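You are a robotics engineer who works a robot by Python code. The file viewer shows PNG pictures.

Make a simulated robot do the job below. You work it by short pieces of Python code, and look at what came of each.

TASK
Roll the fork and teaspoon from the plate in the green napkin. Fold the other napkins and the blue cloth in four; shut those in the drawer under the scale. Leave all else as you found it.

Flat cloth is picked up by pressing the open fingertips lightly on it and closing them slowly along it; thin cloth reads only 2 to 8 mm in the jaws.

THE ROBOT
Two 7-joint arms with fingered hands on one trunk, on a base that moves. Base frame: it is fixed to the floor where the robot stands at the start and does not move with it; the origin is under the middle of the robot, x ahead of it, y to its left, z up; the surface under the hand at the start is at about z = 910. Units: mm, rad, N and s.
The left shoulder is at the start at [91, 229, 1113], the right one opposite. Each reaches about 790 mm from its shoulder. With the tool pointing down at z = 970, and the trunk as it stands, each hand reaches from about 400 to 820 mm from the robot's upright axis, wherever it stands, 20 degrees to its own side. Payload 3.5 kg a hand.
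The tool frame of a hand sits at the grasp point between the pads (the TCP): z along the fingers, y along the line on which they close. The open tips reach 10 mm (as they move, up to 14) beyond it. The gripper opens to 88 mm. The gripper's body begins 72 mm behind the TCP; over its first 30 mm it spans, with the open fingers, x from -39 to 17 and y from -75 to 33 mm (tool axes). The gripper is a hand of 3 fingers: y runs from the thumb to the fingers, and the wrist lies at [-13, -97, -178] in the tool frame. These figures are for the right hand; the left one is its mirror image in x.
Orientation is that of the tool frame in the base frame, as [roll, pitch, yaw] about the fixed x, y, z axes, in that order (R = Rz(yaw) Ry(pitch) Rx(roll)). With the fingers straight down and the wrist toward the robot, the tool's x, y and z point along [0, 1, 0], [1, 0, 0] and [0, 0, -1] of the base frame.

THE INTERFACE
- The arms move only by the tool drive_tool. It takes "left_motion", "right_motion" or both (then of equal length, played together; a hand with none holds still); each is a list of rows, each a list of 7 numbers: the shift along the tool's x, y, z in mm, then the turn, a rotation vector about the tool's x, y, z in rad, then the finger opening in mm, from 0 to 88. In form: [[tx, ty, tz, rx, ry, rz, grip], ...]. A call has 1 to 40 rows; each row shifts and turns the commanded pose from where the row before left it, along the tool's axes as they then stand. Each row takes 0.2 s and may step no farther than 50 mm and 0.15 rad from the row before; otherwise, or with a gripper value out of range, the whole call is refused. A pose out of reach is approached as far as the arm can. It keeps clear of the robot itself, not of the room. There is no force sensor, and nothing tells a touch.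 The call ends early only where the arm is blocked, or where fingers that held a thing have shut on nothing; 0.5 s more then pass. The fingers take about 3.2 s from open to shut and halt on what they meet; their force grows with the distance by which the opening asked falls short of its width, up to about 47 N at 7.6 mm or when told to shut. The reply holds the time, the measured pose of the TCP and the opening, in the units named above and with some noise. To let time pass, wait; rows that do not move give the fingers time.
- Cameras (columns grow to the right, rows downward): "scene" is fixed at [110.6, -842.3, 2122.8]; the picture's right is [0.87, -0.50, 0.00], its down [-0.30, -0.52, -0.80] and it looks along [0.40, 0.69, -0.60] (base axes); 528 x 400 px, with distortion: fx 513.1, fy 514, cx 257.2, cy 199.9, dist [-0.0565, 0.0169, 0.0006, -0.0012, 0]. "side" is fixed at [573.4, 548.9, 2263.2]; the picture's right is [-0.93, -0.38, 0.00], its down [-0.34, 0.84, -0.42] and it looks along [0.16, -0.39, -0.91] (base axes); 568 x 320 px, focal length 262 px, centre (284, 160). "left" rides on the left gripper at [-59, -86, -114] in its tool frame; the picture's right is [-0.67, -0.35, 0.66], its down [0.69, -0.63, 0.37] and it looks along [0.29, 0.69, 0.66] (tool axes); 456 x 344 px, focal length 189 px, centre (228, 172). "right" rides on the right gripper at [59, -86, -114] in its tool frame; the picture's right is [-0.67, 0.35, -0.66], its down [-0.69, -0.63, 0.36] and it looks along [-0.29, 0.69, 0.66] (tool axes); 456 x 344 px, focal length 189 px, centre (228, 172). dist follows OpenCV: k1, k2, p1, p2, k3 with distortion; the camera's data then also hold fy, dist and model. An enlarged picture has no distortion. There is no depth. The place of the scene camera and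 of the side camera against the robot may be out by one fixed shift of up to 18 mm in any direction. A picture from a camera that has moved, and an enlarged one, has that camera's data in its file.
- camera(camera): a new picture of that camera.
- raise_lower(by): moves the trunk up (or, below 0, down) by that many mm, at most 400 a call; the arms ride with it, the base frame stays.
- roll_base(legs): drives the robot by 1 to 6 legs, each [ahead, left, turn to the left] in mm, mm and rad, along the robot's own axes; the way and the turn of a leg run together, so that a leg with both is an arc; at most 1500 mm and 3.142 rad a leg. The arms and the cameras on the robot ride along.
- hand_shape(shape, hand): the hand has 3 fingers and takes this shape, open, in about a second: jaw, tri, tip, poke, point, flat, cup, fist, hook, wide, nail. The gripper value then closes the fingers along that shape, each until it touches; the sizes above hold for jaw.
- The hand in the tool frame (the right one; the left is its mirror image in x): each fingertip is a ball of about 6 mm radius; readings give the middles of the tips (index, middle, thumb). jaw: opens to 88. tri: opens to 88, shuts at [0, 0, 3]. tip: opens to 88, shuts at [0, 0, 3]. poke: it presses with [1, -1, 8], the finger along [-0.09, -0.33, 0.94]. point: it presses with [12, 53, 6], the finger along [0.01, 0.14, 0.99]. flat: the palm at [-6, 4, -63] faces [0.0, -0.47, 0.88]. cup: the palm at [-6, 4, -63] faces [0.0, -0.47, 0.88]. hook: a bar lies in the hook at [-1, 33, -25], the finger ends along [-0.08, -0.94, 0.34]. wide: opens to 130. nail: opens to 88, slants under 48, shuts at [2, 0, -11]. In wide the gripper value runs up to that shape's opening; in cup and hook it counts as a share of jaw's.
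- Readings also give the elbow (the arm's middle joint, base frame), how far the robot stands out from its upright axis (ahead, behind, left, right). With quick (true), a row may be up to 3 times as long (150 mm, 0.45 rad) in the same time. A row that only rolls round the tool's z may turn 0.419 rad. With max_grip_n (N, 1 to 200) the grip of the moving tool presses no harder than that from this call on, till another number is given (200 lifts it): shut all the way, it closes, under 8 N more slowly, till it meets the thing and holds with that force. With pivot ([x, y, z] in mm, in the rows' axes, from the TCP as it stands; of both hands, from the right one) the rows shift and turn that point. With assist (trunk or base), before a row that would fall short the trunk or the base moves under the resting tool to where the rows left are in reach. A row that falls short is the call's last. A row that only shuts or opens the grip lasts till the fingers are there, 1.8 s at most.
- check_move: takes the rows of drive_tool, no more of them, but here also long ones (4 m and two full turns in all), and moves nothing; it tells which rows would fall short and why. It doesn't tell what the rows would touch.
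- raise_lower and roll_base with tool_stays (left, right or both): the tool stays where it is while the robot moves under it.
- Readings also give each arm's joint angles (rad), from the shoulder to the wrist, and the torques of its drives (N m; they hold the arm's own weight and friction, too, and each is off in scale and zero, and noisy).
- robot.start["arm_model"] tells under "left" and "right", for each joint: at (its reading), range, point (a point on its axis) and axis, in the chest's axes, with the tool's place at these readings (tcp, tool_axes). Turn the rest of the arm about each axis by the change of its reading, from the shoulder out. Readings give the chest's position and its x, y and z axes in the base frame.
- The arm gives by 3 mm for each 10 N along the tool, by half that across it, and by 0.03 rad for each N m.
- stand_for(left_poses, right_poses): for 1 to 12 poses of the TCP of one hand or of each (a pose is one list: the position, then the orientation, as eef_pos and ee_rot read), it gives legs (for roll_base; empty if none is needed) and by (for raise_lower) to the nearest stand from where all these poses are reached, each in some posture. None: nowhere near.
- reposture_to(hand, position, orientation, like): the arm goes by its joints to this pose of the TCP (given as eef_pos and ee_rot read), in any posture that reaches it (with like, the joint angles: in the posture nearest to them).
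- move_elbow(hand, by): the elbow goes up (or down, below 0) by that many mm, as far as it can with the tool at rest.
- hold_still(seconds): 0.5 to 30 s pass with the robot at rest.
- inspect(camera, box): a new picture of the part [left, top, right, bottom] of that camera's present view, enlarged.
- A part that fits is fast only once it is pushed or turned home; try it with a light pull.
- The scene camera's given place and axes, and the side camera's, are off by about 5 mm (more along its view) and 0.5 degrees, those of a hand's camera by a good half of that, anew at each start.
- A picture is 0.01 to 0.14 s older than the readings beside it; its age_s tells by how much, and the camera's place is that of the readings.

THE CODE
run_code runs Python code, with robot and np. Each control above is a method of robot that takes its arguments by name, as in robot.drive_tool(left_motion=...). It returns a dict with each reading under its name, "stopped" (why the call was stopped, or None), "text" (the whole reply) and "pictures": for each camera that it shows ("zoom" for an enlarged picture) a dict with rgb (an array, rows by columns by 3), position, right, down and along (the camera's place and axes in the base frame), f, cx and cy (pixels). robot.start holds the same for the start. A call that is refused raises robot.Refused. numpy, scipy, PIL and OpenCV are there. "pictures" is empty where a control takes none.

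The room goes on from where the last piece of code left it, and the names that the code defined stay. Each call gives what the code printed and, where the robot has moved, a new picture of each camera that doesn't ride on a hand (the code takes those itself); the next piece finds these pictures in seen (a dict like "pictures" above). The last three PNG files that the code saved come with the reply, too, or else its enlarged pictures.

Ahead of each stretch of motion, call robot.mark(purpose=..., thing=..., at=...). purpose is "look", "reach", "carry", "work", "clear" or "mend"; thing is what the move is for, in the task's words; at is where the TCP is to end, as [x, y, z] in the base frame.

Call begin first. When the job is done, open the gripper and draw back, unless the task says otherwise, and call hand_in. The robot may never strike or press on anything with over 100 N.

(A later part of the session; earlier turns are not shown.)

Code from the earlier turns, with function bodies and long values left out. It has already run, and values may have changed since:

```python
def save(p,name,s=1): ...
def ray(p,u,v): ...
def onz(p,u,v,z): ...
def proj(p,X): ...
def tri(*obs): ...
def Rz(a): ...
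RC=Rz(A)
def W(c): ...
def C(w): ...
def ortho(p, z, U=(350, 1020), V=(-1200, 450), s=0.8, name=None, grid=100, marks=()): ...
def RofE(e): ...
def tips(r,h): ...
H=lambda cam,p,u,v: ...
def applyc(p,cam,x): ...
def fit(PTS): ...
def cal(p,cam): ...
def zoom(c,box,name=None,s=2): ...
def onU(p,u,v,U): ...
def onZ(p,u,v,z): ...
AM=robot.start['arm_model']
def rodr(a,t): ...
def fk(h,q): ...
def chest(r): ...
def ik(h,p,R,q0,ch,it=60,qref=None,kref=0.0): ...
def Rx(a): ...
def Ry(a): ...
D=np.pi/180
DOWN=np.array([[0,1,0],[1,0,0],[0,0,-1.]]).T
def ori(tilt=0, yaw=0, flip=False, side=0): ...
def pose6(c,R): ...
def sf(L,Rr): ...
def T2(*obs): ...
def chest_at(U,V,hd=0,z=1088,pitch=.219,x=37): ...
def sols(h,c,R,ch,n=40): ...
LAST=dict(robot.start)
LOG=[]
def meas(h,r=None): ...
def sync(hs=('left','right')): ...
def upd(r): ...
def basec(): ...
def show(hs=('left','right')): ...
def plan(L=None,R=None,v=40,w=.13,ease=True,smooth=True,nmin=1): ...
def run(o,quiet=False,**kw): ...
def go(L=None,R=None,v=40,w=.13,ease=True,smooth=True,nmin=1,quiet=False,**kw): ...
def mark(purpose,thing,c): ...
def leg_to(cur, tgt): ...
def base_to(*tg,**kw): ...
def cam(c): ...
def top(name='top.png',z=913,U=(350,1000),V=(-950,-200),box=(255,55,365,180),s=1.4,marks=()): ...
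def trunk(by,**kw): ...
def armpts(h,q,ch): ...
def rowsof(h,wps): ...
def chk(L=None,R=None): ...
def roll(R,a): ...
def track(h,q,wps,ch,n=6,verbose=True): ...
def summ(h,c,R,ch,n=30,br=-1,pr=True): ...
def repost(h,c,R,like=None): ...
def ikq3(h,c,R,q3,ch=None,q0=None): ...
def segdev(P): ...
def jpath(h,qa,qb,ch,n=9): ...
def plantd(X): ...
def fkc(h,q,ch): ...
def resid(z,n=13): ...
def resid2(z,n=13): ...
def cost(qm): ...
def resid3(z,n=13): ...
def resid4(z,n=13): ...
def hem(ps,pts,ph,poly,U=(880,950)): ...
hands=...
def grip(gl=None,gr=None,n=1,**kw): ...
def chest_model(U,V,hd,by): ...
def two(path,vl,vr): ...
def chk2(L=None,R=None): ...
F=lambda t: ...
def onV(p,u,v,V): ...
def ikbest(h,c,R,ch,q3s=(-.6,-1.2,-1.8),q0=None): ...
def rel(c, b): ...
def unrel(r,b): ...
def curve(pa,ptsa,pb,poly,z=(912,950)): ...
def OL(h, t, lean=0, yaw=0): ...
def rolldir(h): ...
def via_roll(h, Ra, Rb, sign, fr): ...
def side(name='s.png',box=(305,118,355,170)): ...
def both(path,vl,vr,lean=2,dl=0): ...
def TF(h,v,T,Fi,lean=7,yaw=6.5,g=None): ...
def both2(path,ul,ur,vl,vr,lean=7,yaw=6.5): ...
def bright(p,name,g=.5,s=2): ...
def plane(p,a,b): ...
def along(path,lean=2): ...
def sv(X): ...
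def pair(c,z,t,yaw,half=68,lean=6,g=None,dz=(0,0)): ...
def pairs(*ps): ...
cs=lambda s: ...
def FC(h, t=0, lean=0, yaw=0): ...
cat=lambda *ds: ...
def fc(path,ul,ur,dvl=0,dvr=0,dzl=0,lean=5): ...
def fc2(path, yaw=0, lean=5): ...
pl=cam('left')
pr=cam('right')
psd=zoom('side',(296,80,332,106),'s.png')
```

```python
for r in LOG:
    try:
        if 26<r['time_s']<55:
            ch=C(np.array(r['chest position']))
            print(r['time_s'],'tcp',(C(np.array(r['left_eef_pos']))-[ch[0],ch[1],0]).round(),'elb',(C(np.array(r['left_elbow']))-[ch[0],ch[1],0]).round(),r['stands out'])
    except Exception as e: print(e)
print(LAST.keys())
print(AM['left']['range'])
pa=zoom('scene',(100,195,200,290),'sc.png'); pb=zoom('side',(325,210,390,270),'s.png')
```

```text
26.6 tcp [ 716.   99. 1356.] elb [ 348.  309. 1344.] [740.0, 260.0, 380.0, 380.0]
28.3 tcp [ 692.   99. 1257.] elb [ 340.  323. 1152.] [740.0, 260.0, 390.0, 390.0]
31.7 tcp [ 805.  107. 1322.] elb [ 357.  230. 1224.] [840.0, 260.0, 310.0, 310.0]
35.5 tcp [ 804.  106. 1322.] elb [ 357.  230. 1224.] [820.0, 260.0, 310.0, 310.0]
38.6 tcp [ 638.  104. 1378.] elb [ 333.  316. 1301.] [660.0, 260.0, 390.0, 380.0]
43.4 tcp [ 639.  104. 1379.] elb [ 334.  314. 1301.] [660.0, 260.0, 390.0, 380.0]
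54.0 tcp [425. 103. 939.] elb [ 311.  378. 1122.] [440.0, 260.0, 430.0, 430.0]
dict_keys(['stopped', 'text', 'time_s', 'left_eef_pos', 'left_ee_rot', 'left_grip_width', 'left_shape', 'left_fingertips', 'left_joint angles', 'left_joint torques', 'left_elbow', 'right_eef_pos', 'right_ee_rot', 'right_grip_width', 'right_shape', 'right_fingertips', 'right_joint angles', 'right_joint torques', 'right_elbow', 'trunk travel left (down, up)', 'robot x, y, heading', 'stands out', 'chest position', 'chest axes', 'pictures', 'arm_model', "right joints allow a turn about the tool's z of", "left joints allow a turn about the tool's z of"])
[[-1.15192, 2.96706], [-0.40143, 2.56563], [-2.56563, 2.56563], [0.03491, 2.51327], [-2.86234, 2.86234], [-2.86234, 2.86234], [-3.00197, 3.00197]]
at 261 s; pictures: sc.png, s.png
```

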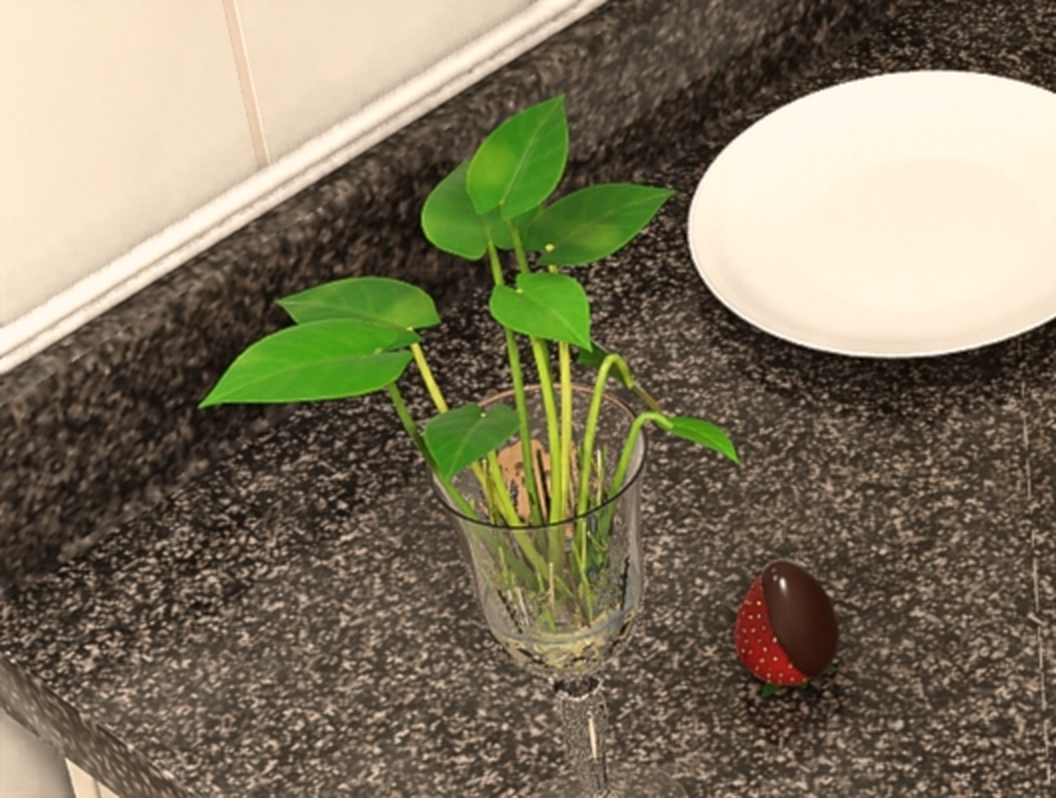

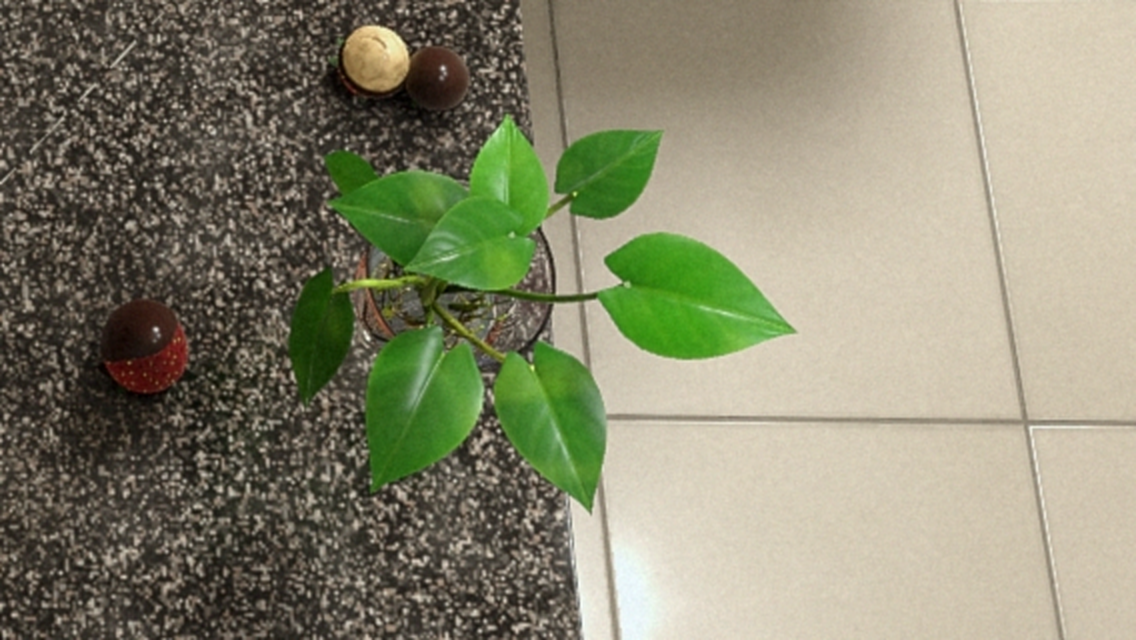

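```python
prs=[((563,95),(405,268)),((675,192),(330,205)),((200,406),(795,332)),((277,300),(592,512)),((590,350),(508,115)),((448,480),(662,130)),((738,463),(327,155)),((400,348),(625,285)),((415,335),(535,367)),((503,205),(515,235)),((487,225),(440,345)),((440,185),(372,492))]
PLANT=[]
for a_,b_ in prs:
    X,e=T2((pa,*a_),(pb,*b_)); print(X.round(),e); 
    if max(e)<8: PLANT.append(X)
PLANT=np.array(PLANT)
def segd(P,a,b):
    t=np.clip((P-a)@(b-a)/((b-a)@(b-a)),0,1); return np.linalg.norm(P-(a+t[:,None]*(b-a)),axis=1)
def armpts(r,h):
    cp,cR=chest(r); x,Rx,P,Ax=fk(h,r[h+'_joint angles']); P=C(P@cR.T+cp); return P[1],P[3],P[5],C(np.array(r[h+'_eef_pos']))
def pclear(S,E,Wr,T): return round(min(segd(PLANT,S,E).min()-58,segd(PLANT,E,Wr).min()-55,segd(PLANT,Wr,T).min()-50)-15)
Rg=F(138)
mv=dict(L=[((505,-820,1000),FC('left',15,8),24),((560,-680,1100),ori(45,35,True),30),((690,-575,1210),F(100),40),((798,-558,1280),Rg,40)],
        R=[((600,-850,1000),FC('right',15,8),24),((630,-820,1100),ori(45,-35,True),30),((700,-765,1210),F(100),40),((798,-746,1280),Rg,40)])
print(chk2(**mv))
for h,k in(('left','L'),('right','R')): print(track(h,LAST[h+'_joint angles'],mv[k],chest(LAST))[1:])
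```

```text
[ 515.  141. 1223.] [0.6, 0.6]
[ 534.  112. 1183.] [1.0, 1.0]
[ 363.  156. 1178.] [0.3, 0.3]
[ 436.  217. 1143.] [0.7, 0.7]
[ 462.   77. 1178.] [0.7, 0.7]
[ 399.   78. 1164.] [0.7, 0.7]
[ 516.   75. 1090.] [0.8, 0.8]
[ 425.  136. 1172.] [3.9, 3.9]
[ 453.  164. 1144.] [1.7, 1.7]
[ 472.  126. 1209.] [1.3, 1.3]
[ 492.  162. 1170.] [1.1, 1.1]
[ 514.  214. 1148.] [3.9, 3.9]
right hand would fall short: row 3 (row 3: the arm would meet the other arm; short by 138.0 mm and 1.082 rad; another posture of the arm reaches the last pose; with assist the robot looks for a place from which the rows are in reach)
left fingertips at the last pose, as now bent (base frame): [[958.0, -223.0, 1270.0], [963.0, -237.0, 1270.0], [934.0, -237.0, 1293.0]]
right fingertips at the last pose, as now bent (base frame): [[1029.0, -408.0, 1270.0], [1024.0, -394.0, 1270.0], [1003.0, -413.0, 1294.0]]
False
   left [ 505 -820 1000] [ 1.72  0.37 -1.39  1.37  1.98 -1.26  0.07] err 0 0.00 elb [ 401. -501. 1223.] wr [ 493. -772. 1197.]
   left [ 560 -680 1100] [ 1.87  0.54 -1.37  1.35  2.34 -1.96 -0.68] err 0 0.00 elb [ 392. -466. 1286.] wr [ 520. -723. 1294.]
   left [ 690 -575 1210] [ 1.62  0.93 -1.2   1.76  1.11 -1.5  -1.38] err 0 0.00 elb [ 364. -335. 1250.] wr [ 498. -588. 1275.]
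   left [ 798 -558 1280] [ 1.53  0.72 -1.21  1.21  0.   -0.95 -1.18] err 0 0.00 elb [ 388. -385. 1205.] wr [ 607. -571. 1213.]
(np.float64(0.29194064588707536), np.float64(0.5198553555201757))
   right [ 600 -850 1000] [ 1.01  0.76 -0.55  1.33  2.22 -1.51 -0.67] err 0 0.00 elb [  331. -1103.  1085.] wr [ 588. -990. 1147.]
   right [ 630 -820 1100] [ 1.64  0.53 -1.01  1.12  2.18 -2.29 -0.82] err 0 0.00 elb [ 399. -979. 1224.] wr [ 590. -777. 1294.]
   right [ 700 -765 1210] [ 1.53  0.58 -0.96  1.56  1.02 -1.72 -1.44] err 0 0.00 elb [  395. -1005.  1196.] wr [ 508. -752. 1275.]
   right [ 798 -746 1280] [ 1.62  0.37 -1.17  0.93 -0.01 -1.02 -1.22] err 0 0.00 elb [ 401. -933. 1198.] wr [ 607. -733. 1213.]
(np.float64(0.17276798960752082), np.float64(0.5714086322863046))
at 261 s; pictures: scene, side
```

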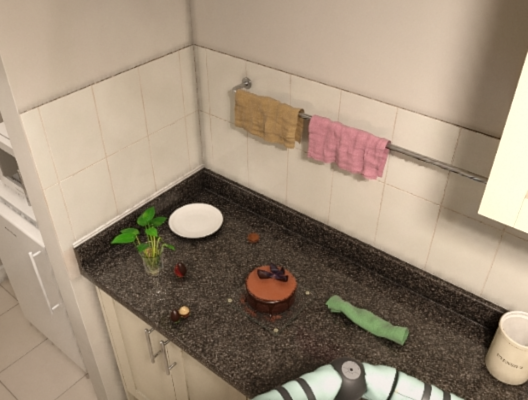

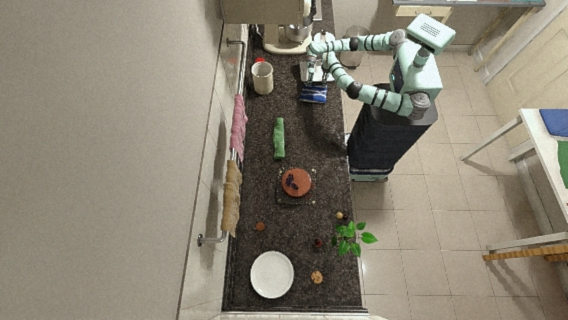

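```python
def TR(h,t,roll):
    # tool tipped t toward the wall, rolled about its own axis: 0 palm-down, 90 facing, 180 palm-up
    s=1 if h=='right' else -1
    return RC@Ry(-t*D)@Rz(s*roll*D)@DOWN
mv=dict(L=[((505,-820,1000),FC('left',15,10),24),((580,-670,1100),TR('left',50,120),30),((700,-575,1215),TR('left',100,165),40),((810,-556,1281),Rg,40)],
        R=[((600,-850,1000),FC('right',15,10),24),((630,-820,1100),TR('right',50,120),30),((710,-765,1215),TR('right',100,165),40),((810,-744,1281),Rg,40)])
ok=chk2(**mv); print(ok)
for h,k in(('left','L'),('right','R')): print(track(h,LAST[h+'_joint angles'],mv[k],chest(LAST))[1:])
if ok:
    mark('reach','pink napkin',(911,-140,1323))
    go(**mv,v=45,w=.145)
    S,E,Wr,T=armpts(LAST,'left'); print(S,E,Wr)
    for bv in(-280,-290,-300,-310):
        o=np.array([107,bv,0])-np.r_[basec()[:2],0]; print(bv,pclear(S+o,E+o,Wr+o,T+o))
```

```text
True
   left [ 505 -820 1000] [ 1.72  0.37 -1.4   1.4   1.93 -1.24  0.08] err 0 0.00 elb [ 401. -499. 1225.] wr [ 487. -772. 1196.]
   left [ 580 -670 1100] [ 1.58  0.94 -1.19  1.84  1.71 -1.11 -0.71] err 0 0.00 elb [ 363. -332. 1240.] wr [ 482. -592. 1260.]
   left [ 700 -575 1215] [ 1.67  1.01 -1.28  1.74  1.08 -1.18 -1.3 ] err 0 0.00 elb [ 352. -321. 1266.] wr [ 508. -562. 1280.]
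   left [ 810 -556 1281] [ 1.59  0.7  -1.3   1.13  0.   -0.91 -1.11] err 0 0.00 elb [ 391. -394. 1217.] wr [ 619. -569. 1214.]
(np.float64(0.11251646582181803), np.float64(0.5374717189945617))
   right [ 600 -850 1000] [ 0.99  0.77 -0.54  1.37  2.19 -1.47 -0.68] err 0 0.00 elb [  327. -1106.  1081.] wr [ 582. -990. 1146.]
   right [ 630 -820 1100] [ 1.21  0.78 -0.61  1.64  1.76 -1.57 -0.95] err 0 0.00 elb [  357. -1089.  1135.] wr [ 532. -898. 1260.]
   right [ 710 -765 1215] [ 1.47  0.61 -0.87  1.56  0.98 -1.51 -1.42] err 0 0.00 elb [  392. -1017.  1183.] wr [ 518. -778. 1280.]
   right [ 810 -744 1281] [ 1.62  0.31 -1.13  0.81 -0.08 -0.94 -1.24] err 0 0.00 elb [ 400. -916. 1196.] wr [ 619. -731. 1214.]
(np.float64(0.2786536956274223), np.float64(0.5895628861934785))
t 267.1 stopped None base [  38.2  -708.15   -0.01] chest [  41.83 -707.63 1190.6 ] pitch 0.099
  left [ 811.06 -554.4  1279.8 ] off [ 1.06  1.6  -1.2 ] ang 0.002 g 39.1 q [ 1.58  0.7  -1.29  1.15  0.   -0.92 -1.12] elb [ 389. -389. 1217.]
  right [ 810.34 -745.   1280.3 ] off [ 0.34 -1.   -0.7 ] ang 0.003 g 38.6 q [ 1.62  0.34 -1.15  0.86 -0.05 -0.96 -1.23] elb [ 399. -922. 1199.]
[ 100.65 -474.52 1205.07] [ 390.84 -389.86 1215.94] [ 616.51 -567.65 1214.9 ]
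-280 -19
-290 -12
-300 -4
-310 5
at 267 s; pictures: scene, side
```

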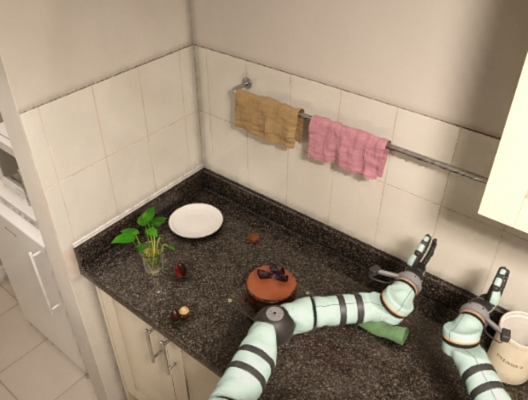

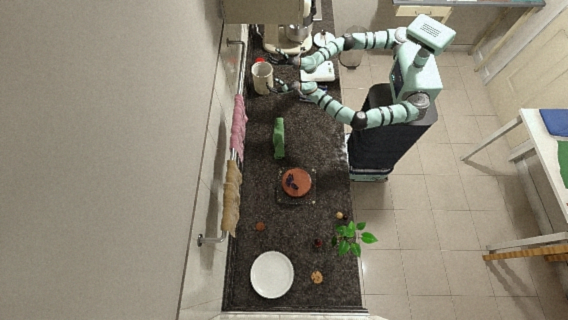

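```python
for bu,bv,hd in((107,-290,0),(107,-320,0),(107,-340,0),(112,-340,0),(105,-340,.08),(100,-360,.12)):
    ch=chest_model(bu,bv,hd,100); out=[]
    for h,c,Rm in(('left',(910,-140,1323),F(138)),('right',(914,-326,1331),F(138)),('right',(914,-326,1331),ori(132,12,True))):
        q,ep,er,P=ik(h,W(c),Rm,LAST[h+'_joint angles'],ch); P=C(P)
        out.append('%s q4 %.2f err %.0f'%(h,q[3],ep)+(' elb %s clear %d'%(P[3].round(),pclear(P[1],P[3],P[5],np.array(c))) if h=='left' else ''))
    print(bu,bv,hd,out)
print(LAST['stands out'])
```

```text
107 -290 0 ['left q4 0.79 err 0 elb [ 464.  -21. 1240.] clear 43', 'right q4 0.06 err 11', 'right q4 0.49 err 0']
107 -320 0 ['left q4 0.84 err 0 elb [ 460.  -29. 1241.] clear 49', 'right q4 0.06 err 28', 'right q4 0.20 err 3']
107 -340 0 ['left q4 0.86 err 0 elb [ 457.  -35. 1241.] clear 55', 'right q4 0.06 err 37', 'right q4 0.21 err 10']
112 -340 0 ['left q4 0.91 err 0 elb [ 460.  -28. 1241.] clear 49', 'right q4 0.06 err 31', 'right q4 0.23 err 6']
105 -340 0.08 ['left q4 0.59 err 0 elb [ 444.  -71. 1239.] clear 88', 'right q4 0.05 err 15', 'right q4 0.50 err 0']
100 -360 0.12 ['left q4 0.20 err 2 elb [ 431. -138. 1234.] clear 151', 'right q4 0.06 err 19', 'right q4 0.44 err 0']
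[800.0, 260.0, 390.0, 300.0]
at 267 s; pictures: none, as the robot has not moved
```

```python
def forbase(c,Rm,tg):
    # the pose to take now so that it is (c,Rm) once the base stands at tg
    cur=basec(); da=cur[2]-tg[2]; Rr=Rz(da); c=np.array(c,float)
    return (Rr@(c-[tg[0],tg[1],0])+[cur[0],cur[1],0]), RC@Rr@RC.T@Rm
tg=(101,-335,.08); RgR=ori(132,12,True); RgL=F(136)
L_=[forbase((886,-140,1281),RgL,tg)]; R_=[forbase((889,-329,1288),RgR,tg)]
print(L_[0][0],R_[0][0])
if chk2(L=L_,R=R_):
    go(L=L_,R=R_,v=20)
    S,E,Wr,T=armpts(LAST,'left'); cur=basec()
    tf=lambda X:Rz(tg[2]-cur[2])@(X-[cur[0],cur[1],0])+[tg[0],tg[1],0]
    cl=pclear(tf(S),tf(E),tf(Wr),tf(T)); print('clear',cl,tf(E))
    if cl>30:
        base_to(tg)
        pl=cam('left'); pr=cam('right'); save(np.hstack([pl['rgb'],pr['rgb']]),'lr.png',2)
        ps=zoom('scene',(290,100,410,200),'sc.png'); psd=zoom('side',(215,80,275,170),'s.png')
```

```text
[ 837.17 -582.1  1281.  ] [ 823.74 -770.65 1288.  ]
t 268.6 stopped None base [  38.2  -708.15   -0.01] chest [  42.1  -708.05 1190.6 ] pitch 0.099
  left [ 837.71 -582.57 1280.7 ] off [ 0.53 -0.47 -0.3 ] ang 0.003 g 39.1 q [ 1.64  0.6  -1.33  0.94 -0.03 -0.7  -1.14] elb [ 397. -424. 1223.]
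  right [ 824.48 -771.99 1287.2 ] off [ 0.74 -1.34 -0.8 ] ang 0.006 g 38.6 q [ 1.64  0.48 -1.17  0.94  0.13 -0.77 -1.4 ] elb [ 400. -962. 1217.]
clear 38 [ 435.67  -21.59 1222.62]
t 271.5 stopped None base [ 100.62 -336.1     0.08] chest [ 104.27 -334.72 1190.6 ] pitch 0.100
  left [ 886.86 -142.38 1279.6 ] off [0. 0. 0.] ang 0.000 g 39.1 q [ 1.64  0.6  -1.33  0.94 -0.03 -0.7  -1.14] elb [ 434.  -23. 1223.]
  right [ 889.3  -332.27 1286.9 ] off [0. 0. 0.] ang 0.000 g 38.6 q [ 1.64  0.48 -1.17  0.94  0.13 -0.77 -1.4 ] elb [ 481. -559. 1217.]
at 272 s; pictures: scene, side, lr.png, sc.png, s.png
```

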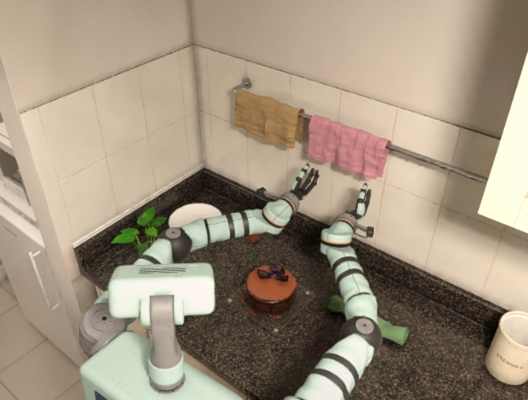

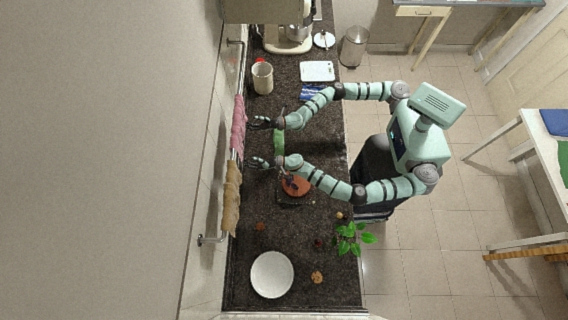

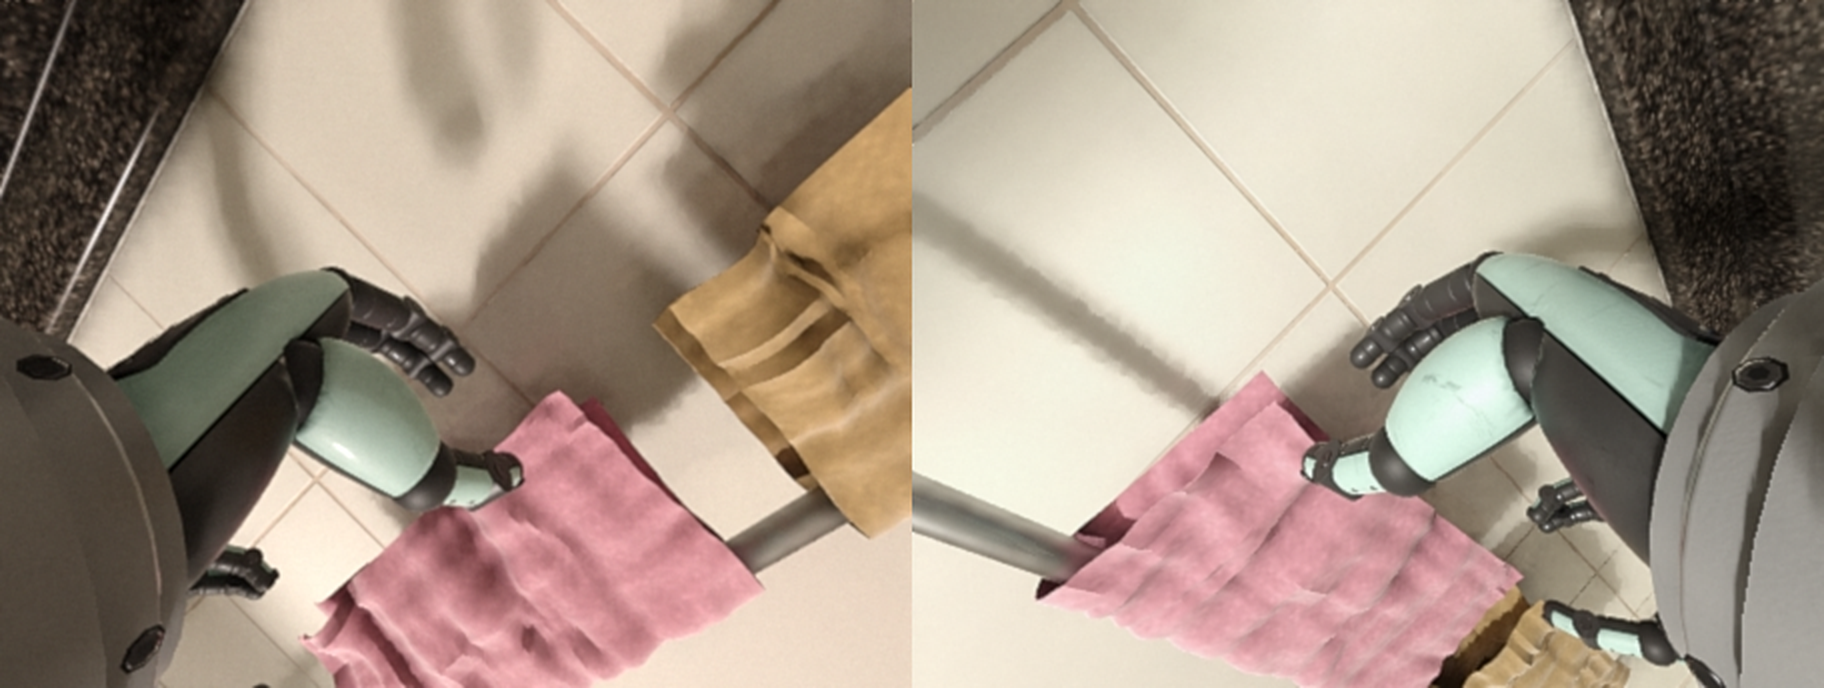

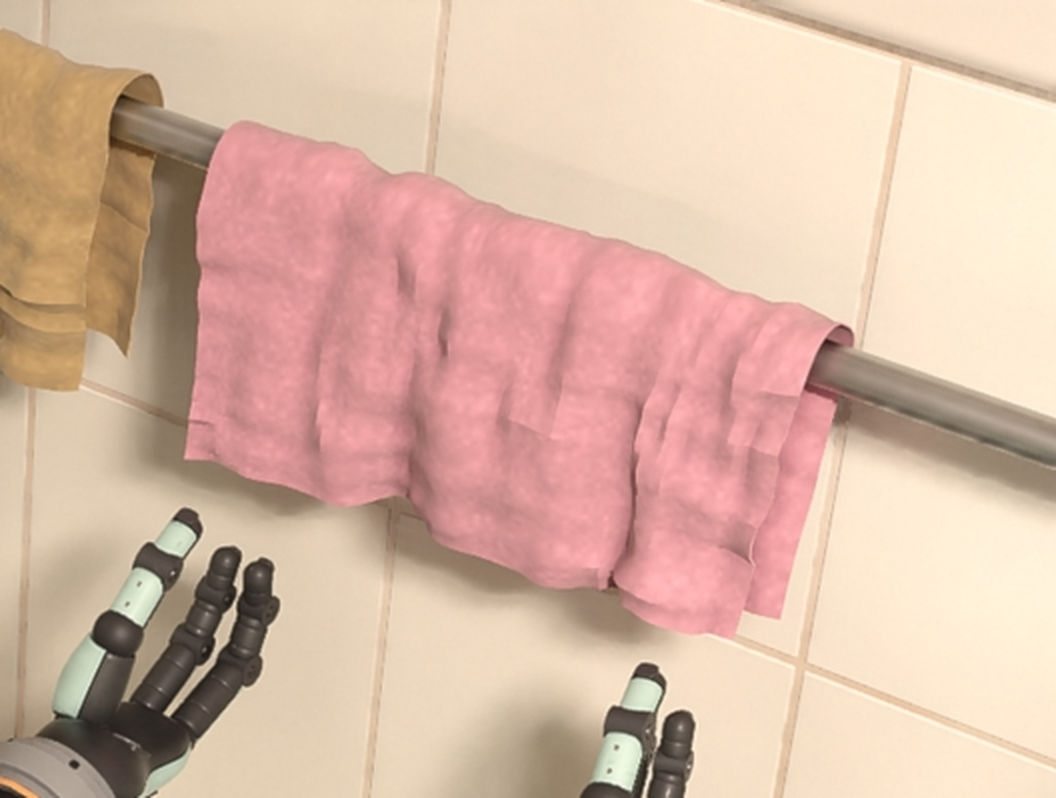

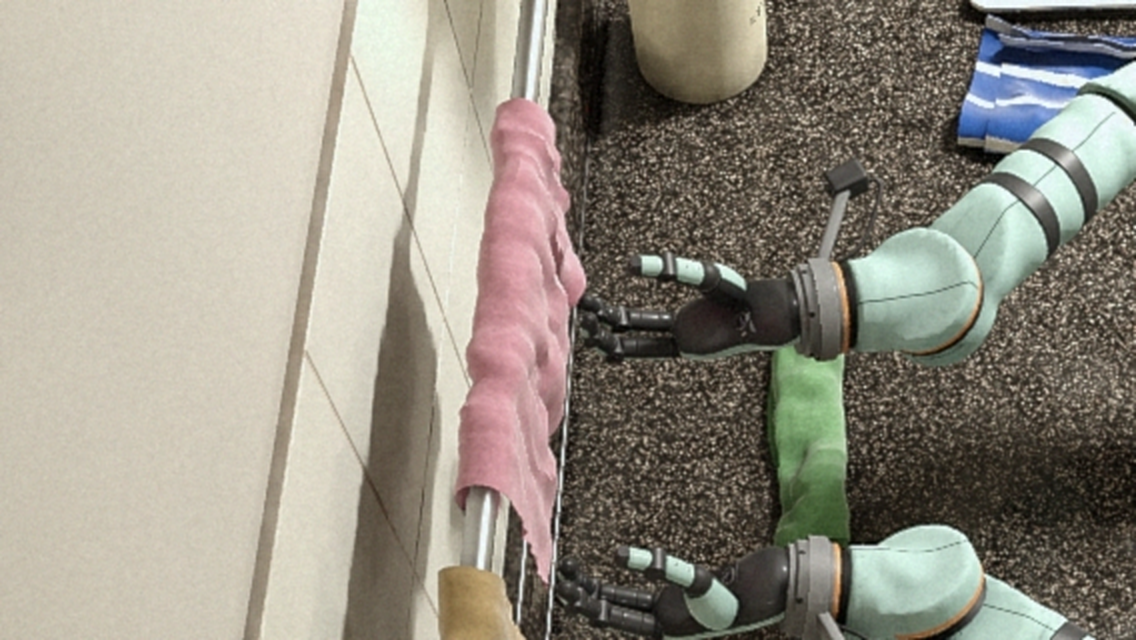

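```python
print('FL',T2((pl,558/2,390/2),(ps,185,459),(psd,546,582)))
print('BL',T2((pl,593/2,398/2),(psd,520,540)))
print('FR',T2((pr,(1277-912)/2,403/2),(ps,735,639),(pl,300/2,637/2)))
print('BR',T2((pr,(1262-912)/2,371/2),(ps,780,619),(pl,316/2,603/2)))
print('left hem'); hem(ps,[(213,462),(240,477),(275,483),(330,503)],pl,np.array([(558,390),(540,402),(520,425),(492,450),(470,470),(440,505)])/2)
print('right hem'); hem(ps,[(705,632),(675,631),(645,622),(622,597)],pr,np.array([(1277-912,403),(1290-912,415),(1305-912,432),(1316-912,442),(1340-912,460)])/2)
print(C(tips(LAST,'left')),C(tips(LAST,'right')))
zl=zoom('left',(220,160,330,260)); zr=zoom('right',(140,160,250,260)); save(np.hstack([zl['rgb'],zr['rgb']]),'h.png',2)
```

```text
FL (array([ 908.94, -120.38, 1301.39]), [3.8, 3.1, 5.4])
BL (array([ 925.35, -124.51, 1325.94]), [14.9, 14.9])
FR (array([ 915.04, -345.83, 1311.37]), [1.7, 1.1, 2.6])
BR (array([ 940.41, -351.07, 1309.03]), [1.7, 1.7, 2.7])
left hem
[ 911. -130. 1300.] 0.2
[ 907. -144. 1301.] 0.2
[ 911. -157. 1302.] 0.3
[ 910. -182. 1303.] 0.3
right hem
[ 913. -336. 1310.] 0.2
[ 906. -327. 1310.] 0.2
[ 905. -316. 1310.] 0.3
[ 912. -303. 1312.] 0.4
[[ 908.1  -137.95 1264.  ]
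 [ 907.59 -153.05 1263.83]
 [ 870.01 -141.9  1298.86]] [[ 908.76 -333.17 1269.59]
 [ 906.62 -318.2  1269.61]
 [ 873.78 -335.36 1307.1 ]]
at 272 s; pictures: h.png
```

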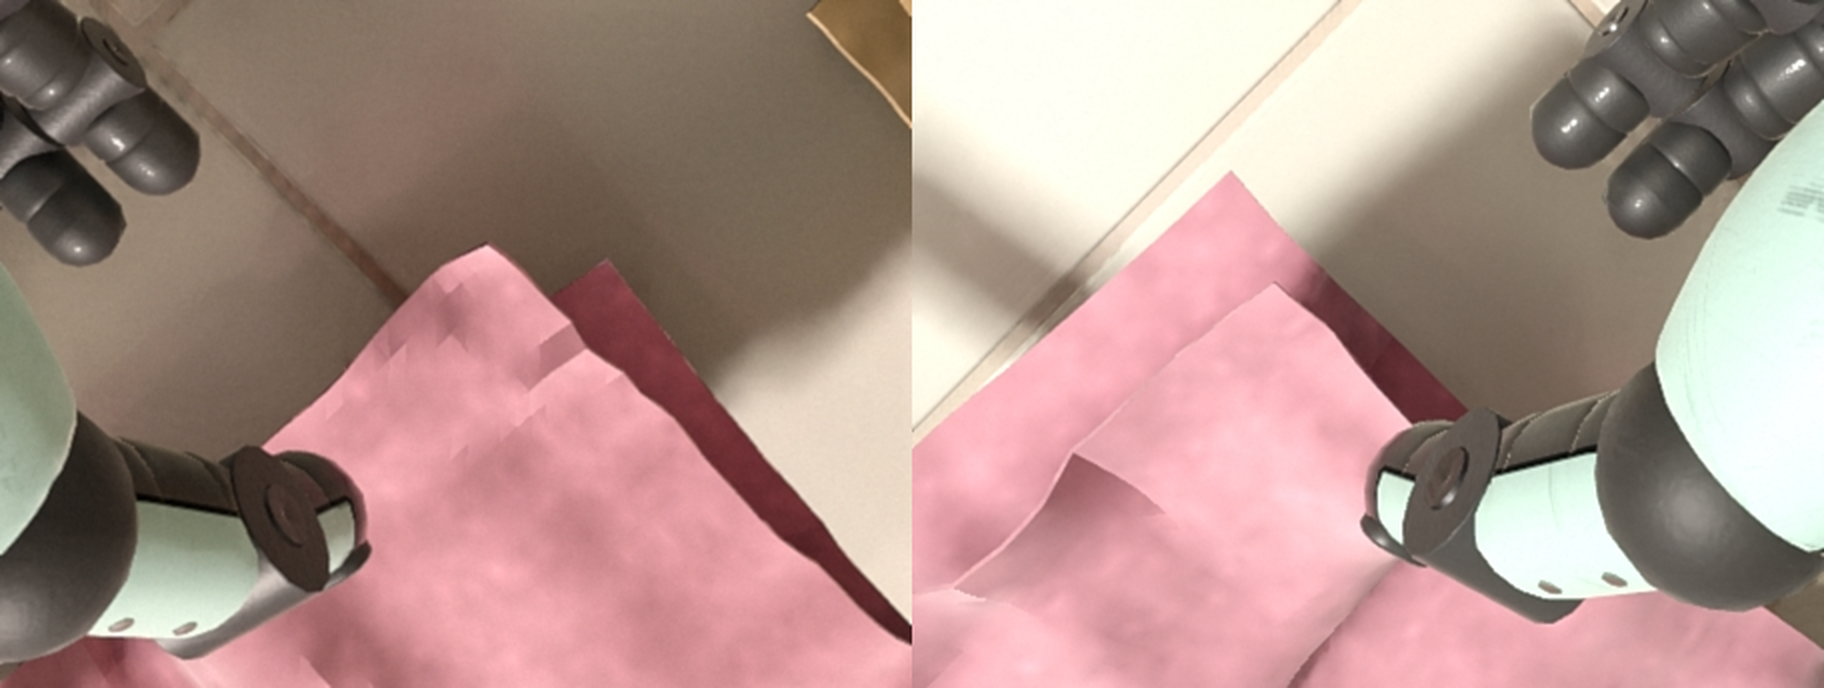

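```python
L_=[((906,-141,1296),RgL),((908,-141,1322),RgL)]; R_=[((905,-325,1305),RgR),((907,-325,1331),RgR)]
if chk2(L=L_,R=R_):
    go(L=L_,R=R_,v=10)
    hands('h0.png')
    grip(0,0,n=2,max_grip_n=10)
    hands('h.png'); ps=zoom('scene',(290,100,410,200),'sc.png')
```

```text
t 274.3 stopped None base [ 100.59 -336.19    0.08] chest [ 104.04 -336.13 1190.6 ] pitch 0.099
  left [ 906.92 -141.76 1322.7 ] off [-1.08 -0.76  0.7 ] ang 0.002 g 39.1 q [ 1.74  0.51 -1.36  0.68  0.02 -0.53 -1.24] elb [ 439.  -58. 1246.]
  right [ 906.07 -327.16 1331.4 ] off [-0.93 -2.16  0.4 ] ang 0.004 g 38.6 q [ 1.76  0.41 -1.21  0.7   0.23 -0.61 -1.53] elb [ 477. -526. 1247.]
t 277.1 stopped None base [ 100.59 -336.19    0.08] chest [ 104.08 -336.04 1190.6 ] pitch 0.099
  left [ 906.99 -141.57 1322.3 ] off [-1.01 -0.57  0.3 ] ang 0.002 g 0.0 q [ 1.74  0.51 -1.36  0.68  0.02 -0.53 -1.24] elb [ 439.  -58. 1246.]
  right [ 905.9  -325.92 1331.8 ] off [-1.1  -0.92  0.8 ] ang 0.004 g 0.0 q [ 1.77  0.4  -1.21  0.69  0.23 -0.61 -1.53] elb [ 476. -524. 1247.]
at 277 s; pictures: scene, side, h0.png, h.png, sc.png
```

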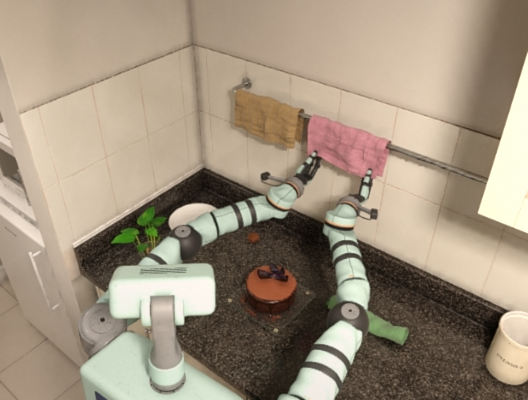

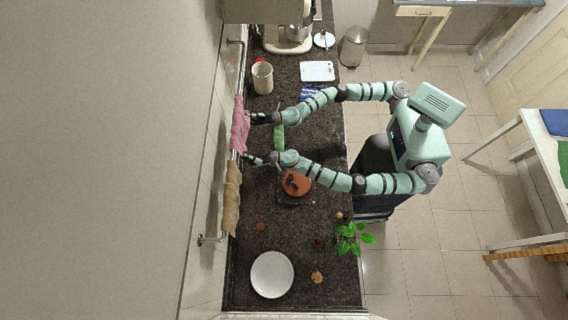

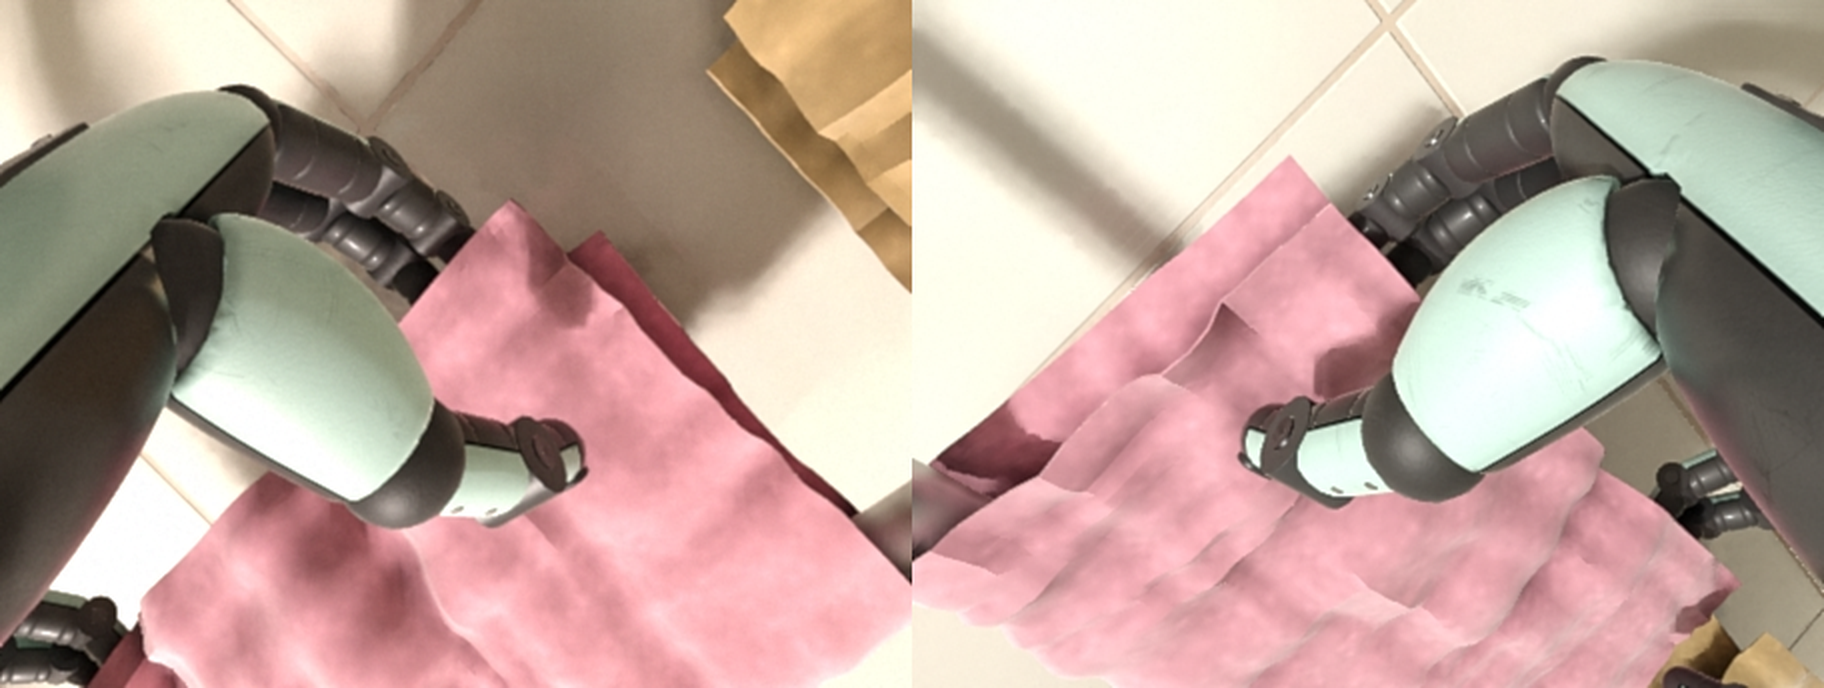

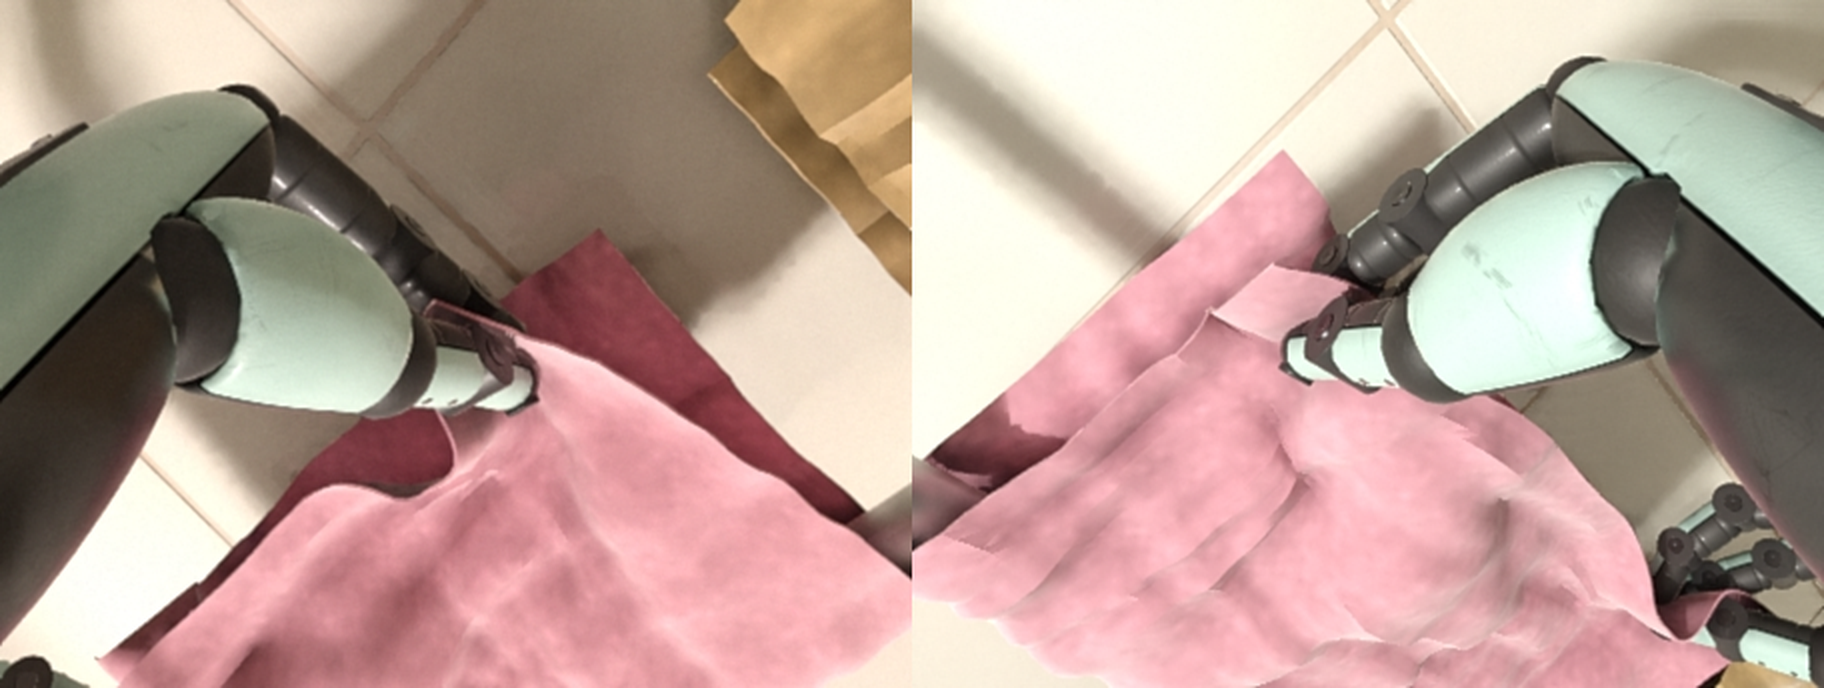

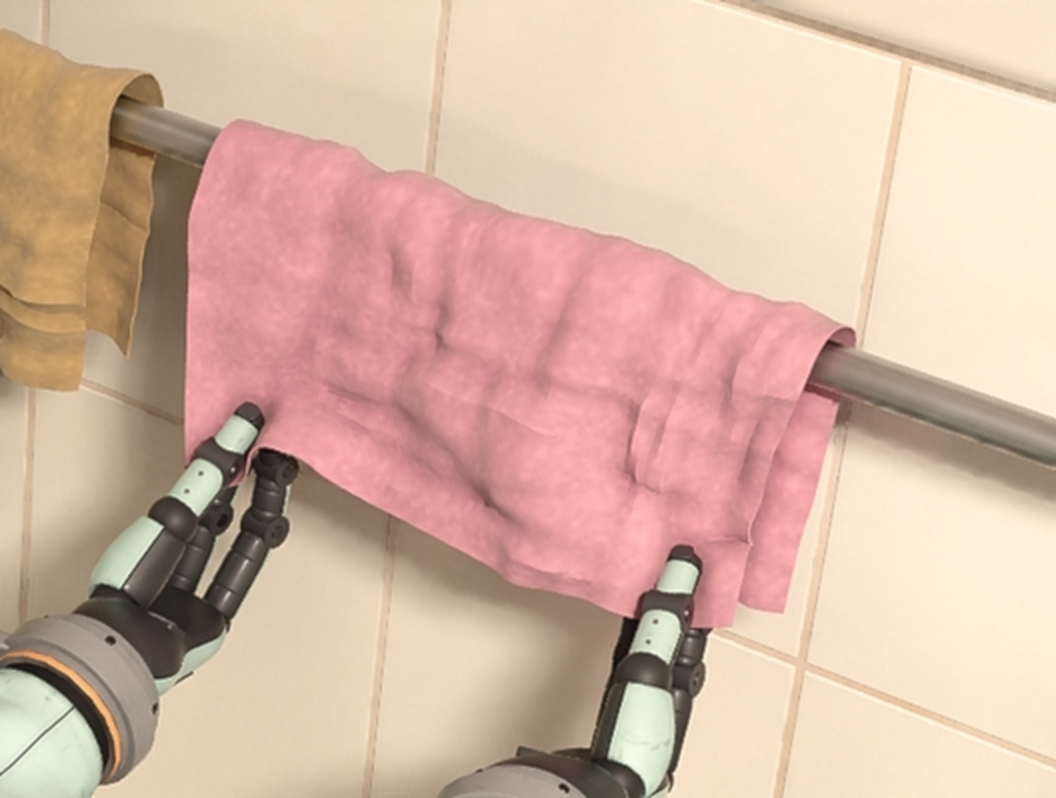

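```python
tg=(30,-565,0)
L_=[((845,-146,1355),F(124)),forbase((670,-469,1385),F(100),tg)]; R_=[((850,-332,1358),ori(122,9,True)),forbase((670,-661,1385),F(100),tg)]
print(L_[1][0],R_[1][0])
print(track('left',LAST['left_joint angles'],L_,chest(LAST))[1:])
if chk2(L=L_,R=R_):
    mark('carry','pink napkin',(670,-469,1385))
    go(L=L_,R=R_,v=22)
    print(pclear(*armpts(LAST,'left')))
    pl=cam('left'); pr=cam('right'); save(np.hstack([pl['rgb'],pr['rgb']]),'lr.png',2)
    ps=zoom('scene',(230,110,410,260),'sc.png')
```

```text
[ 731.16 -190.62 1385.  ] [ 746.12 -382.03 1385.  ]
   left [ 845 -146 1355] [ 1.88  0.79 -1.43  1.19  0.7  -0.84 -1.53] err 0 0.00 elb [ 410.    6. 1304.] wr [ 643. -159. 1336.]
   left [ 731. -191. 1385.] [ 2.16  0.87 -1.42  1.45  1.57 -1.47 -1.55] err 0 0.00 elb [ 371.    3. 1382.] wr [ 541. -218. 1450.]
(np.float64(0.05986933105351479), np.float64(0.7762364249873075))
t 280.5 stopped None base [ 100.59 -336.19    0.08] chest [ 103.47 -336.23 1189.6 ] pitch 0.100
  left [ 730.19 -191.51 1385.2 ] off [-0.97 -0.89  0.2 ] ang 0.008 g 0.0 q [ 2.18  0.87 -1.44  1.46  1.58 -1.47 -1.54] elb [ 367.    3. 1386.]
  right [ 745.67 -382.35 1385.3 ] off [-0.45 -0.32  0.3 ] ang 0.003 g 0.0 q [ 1.93  0.8  -1.02  1.46  1.47 -1.76 -1.56] elb [ 450. -625. 1329.]
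151
at 282 s; pictures: scene, side, lr.png, sc.png
```

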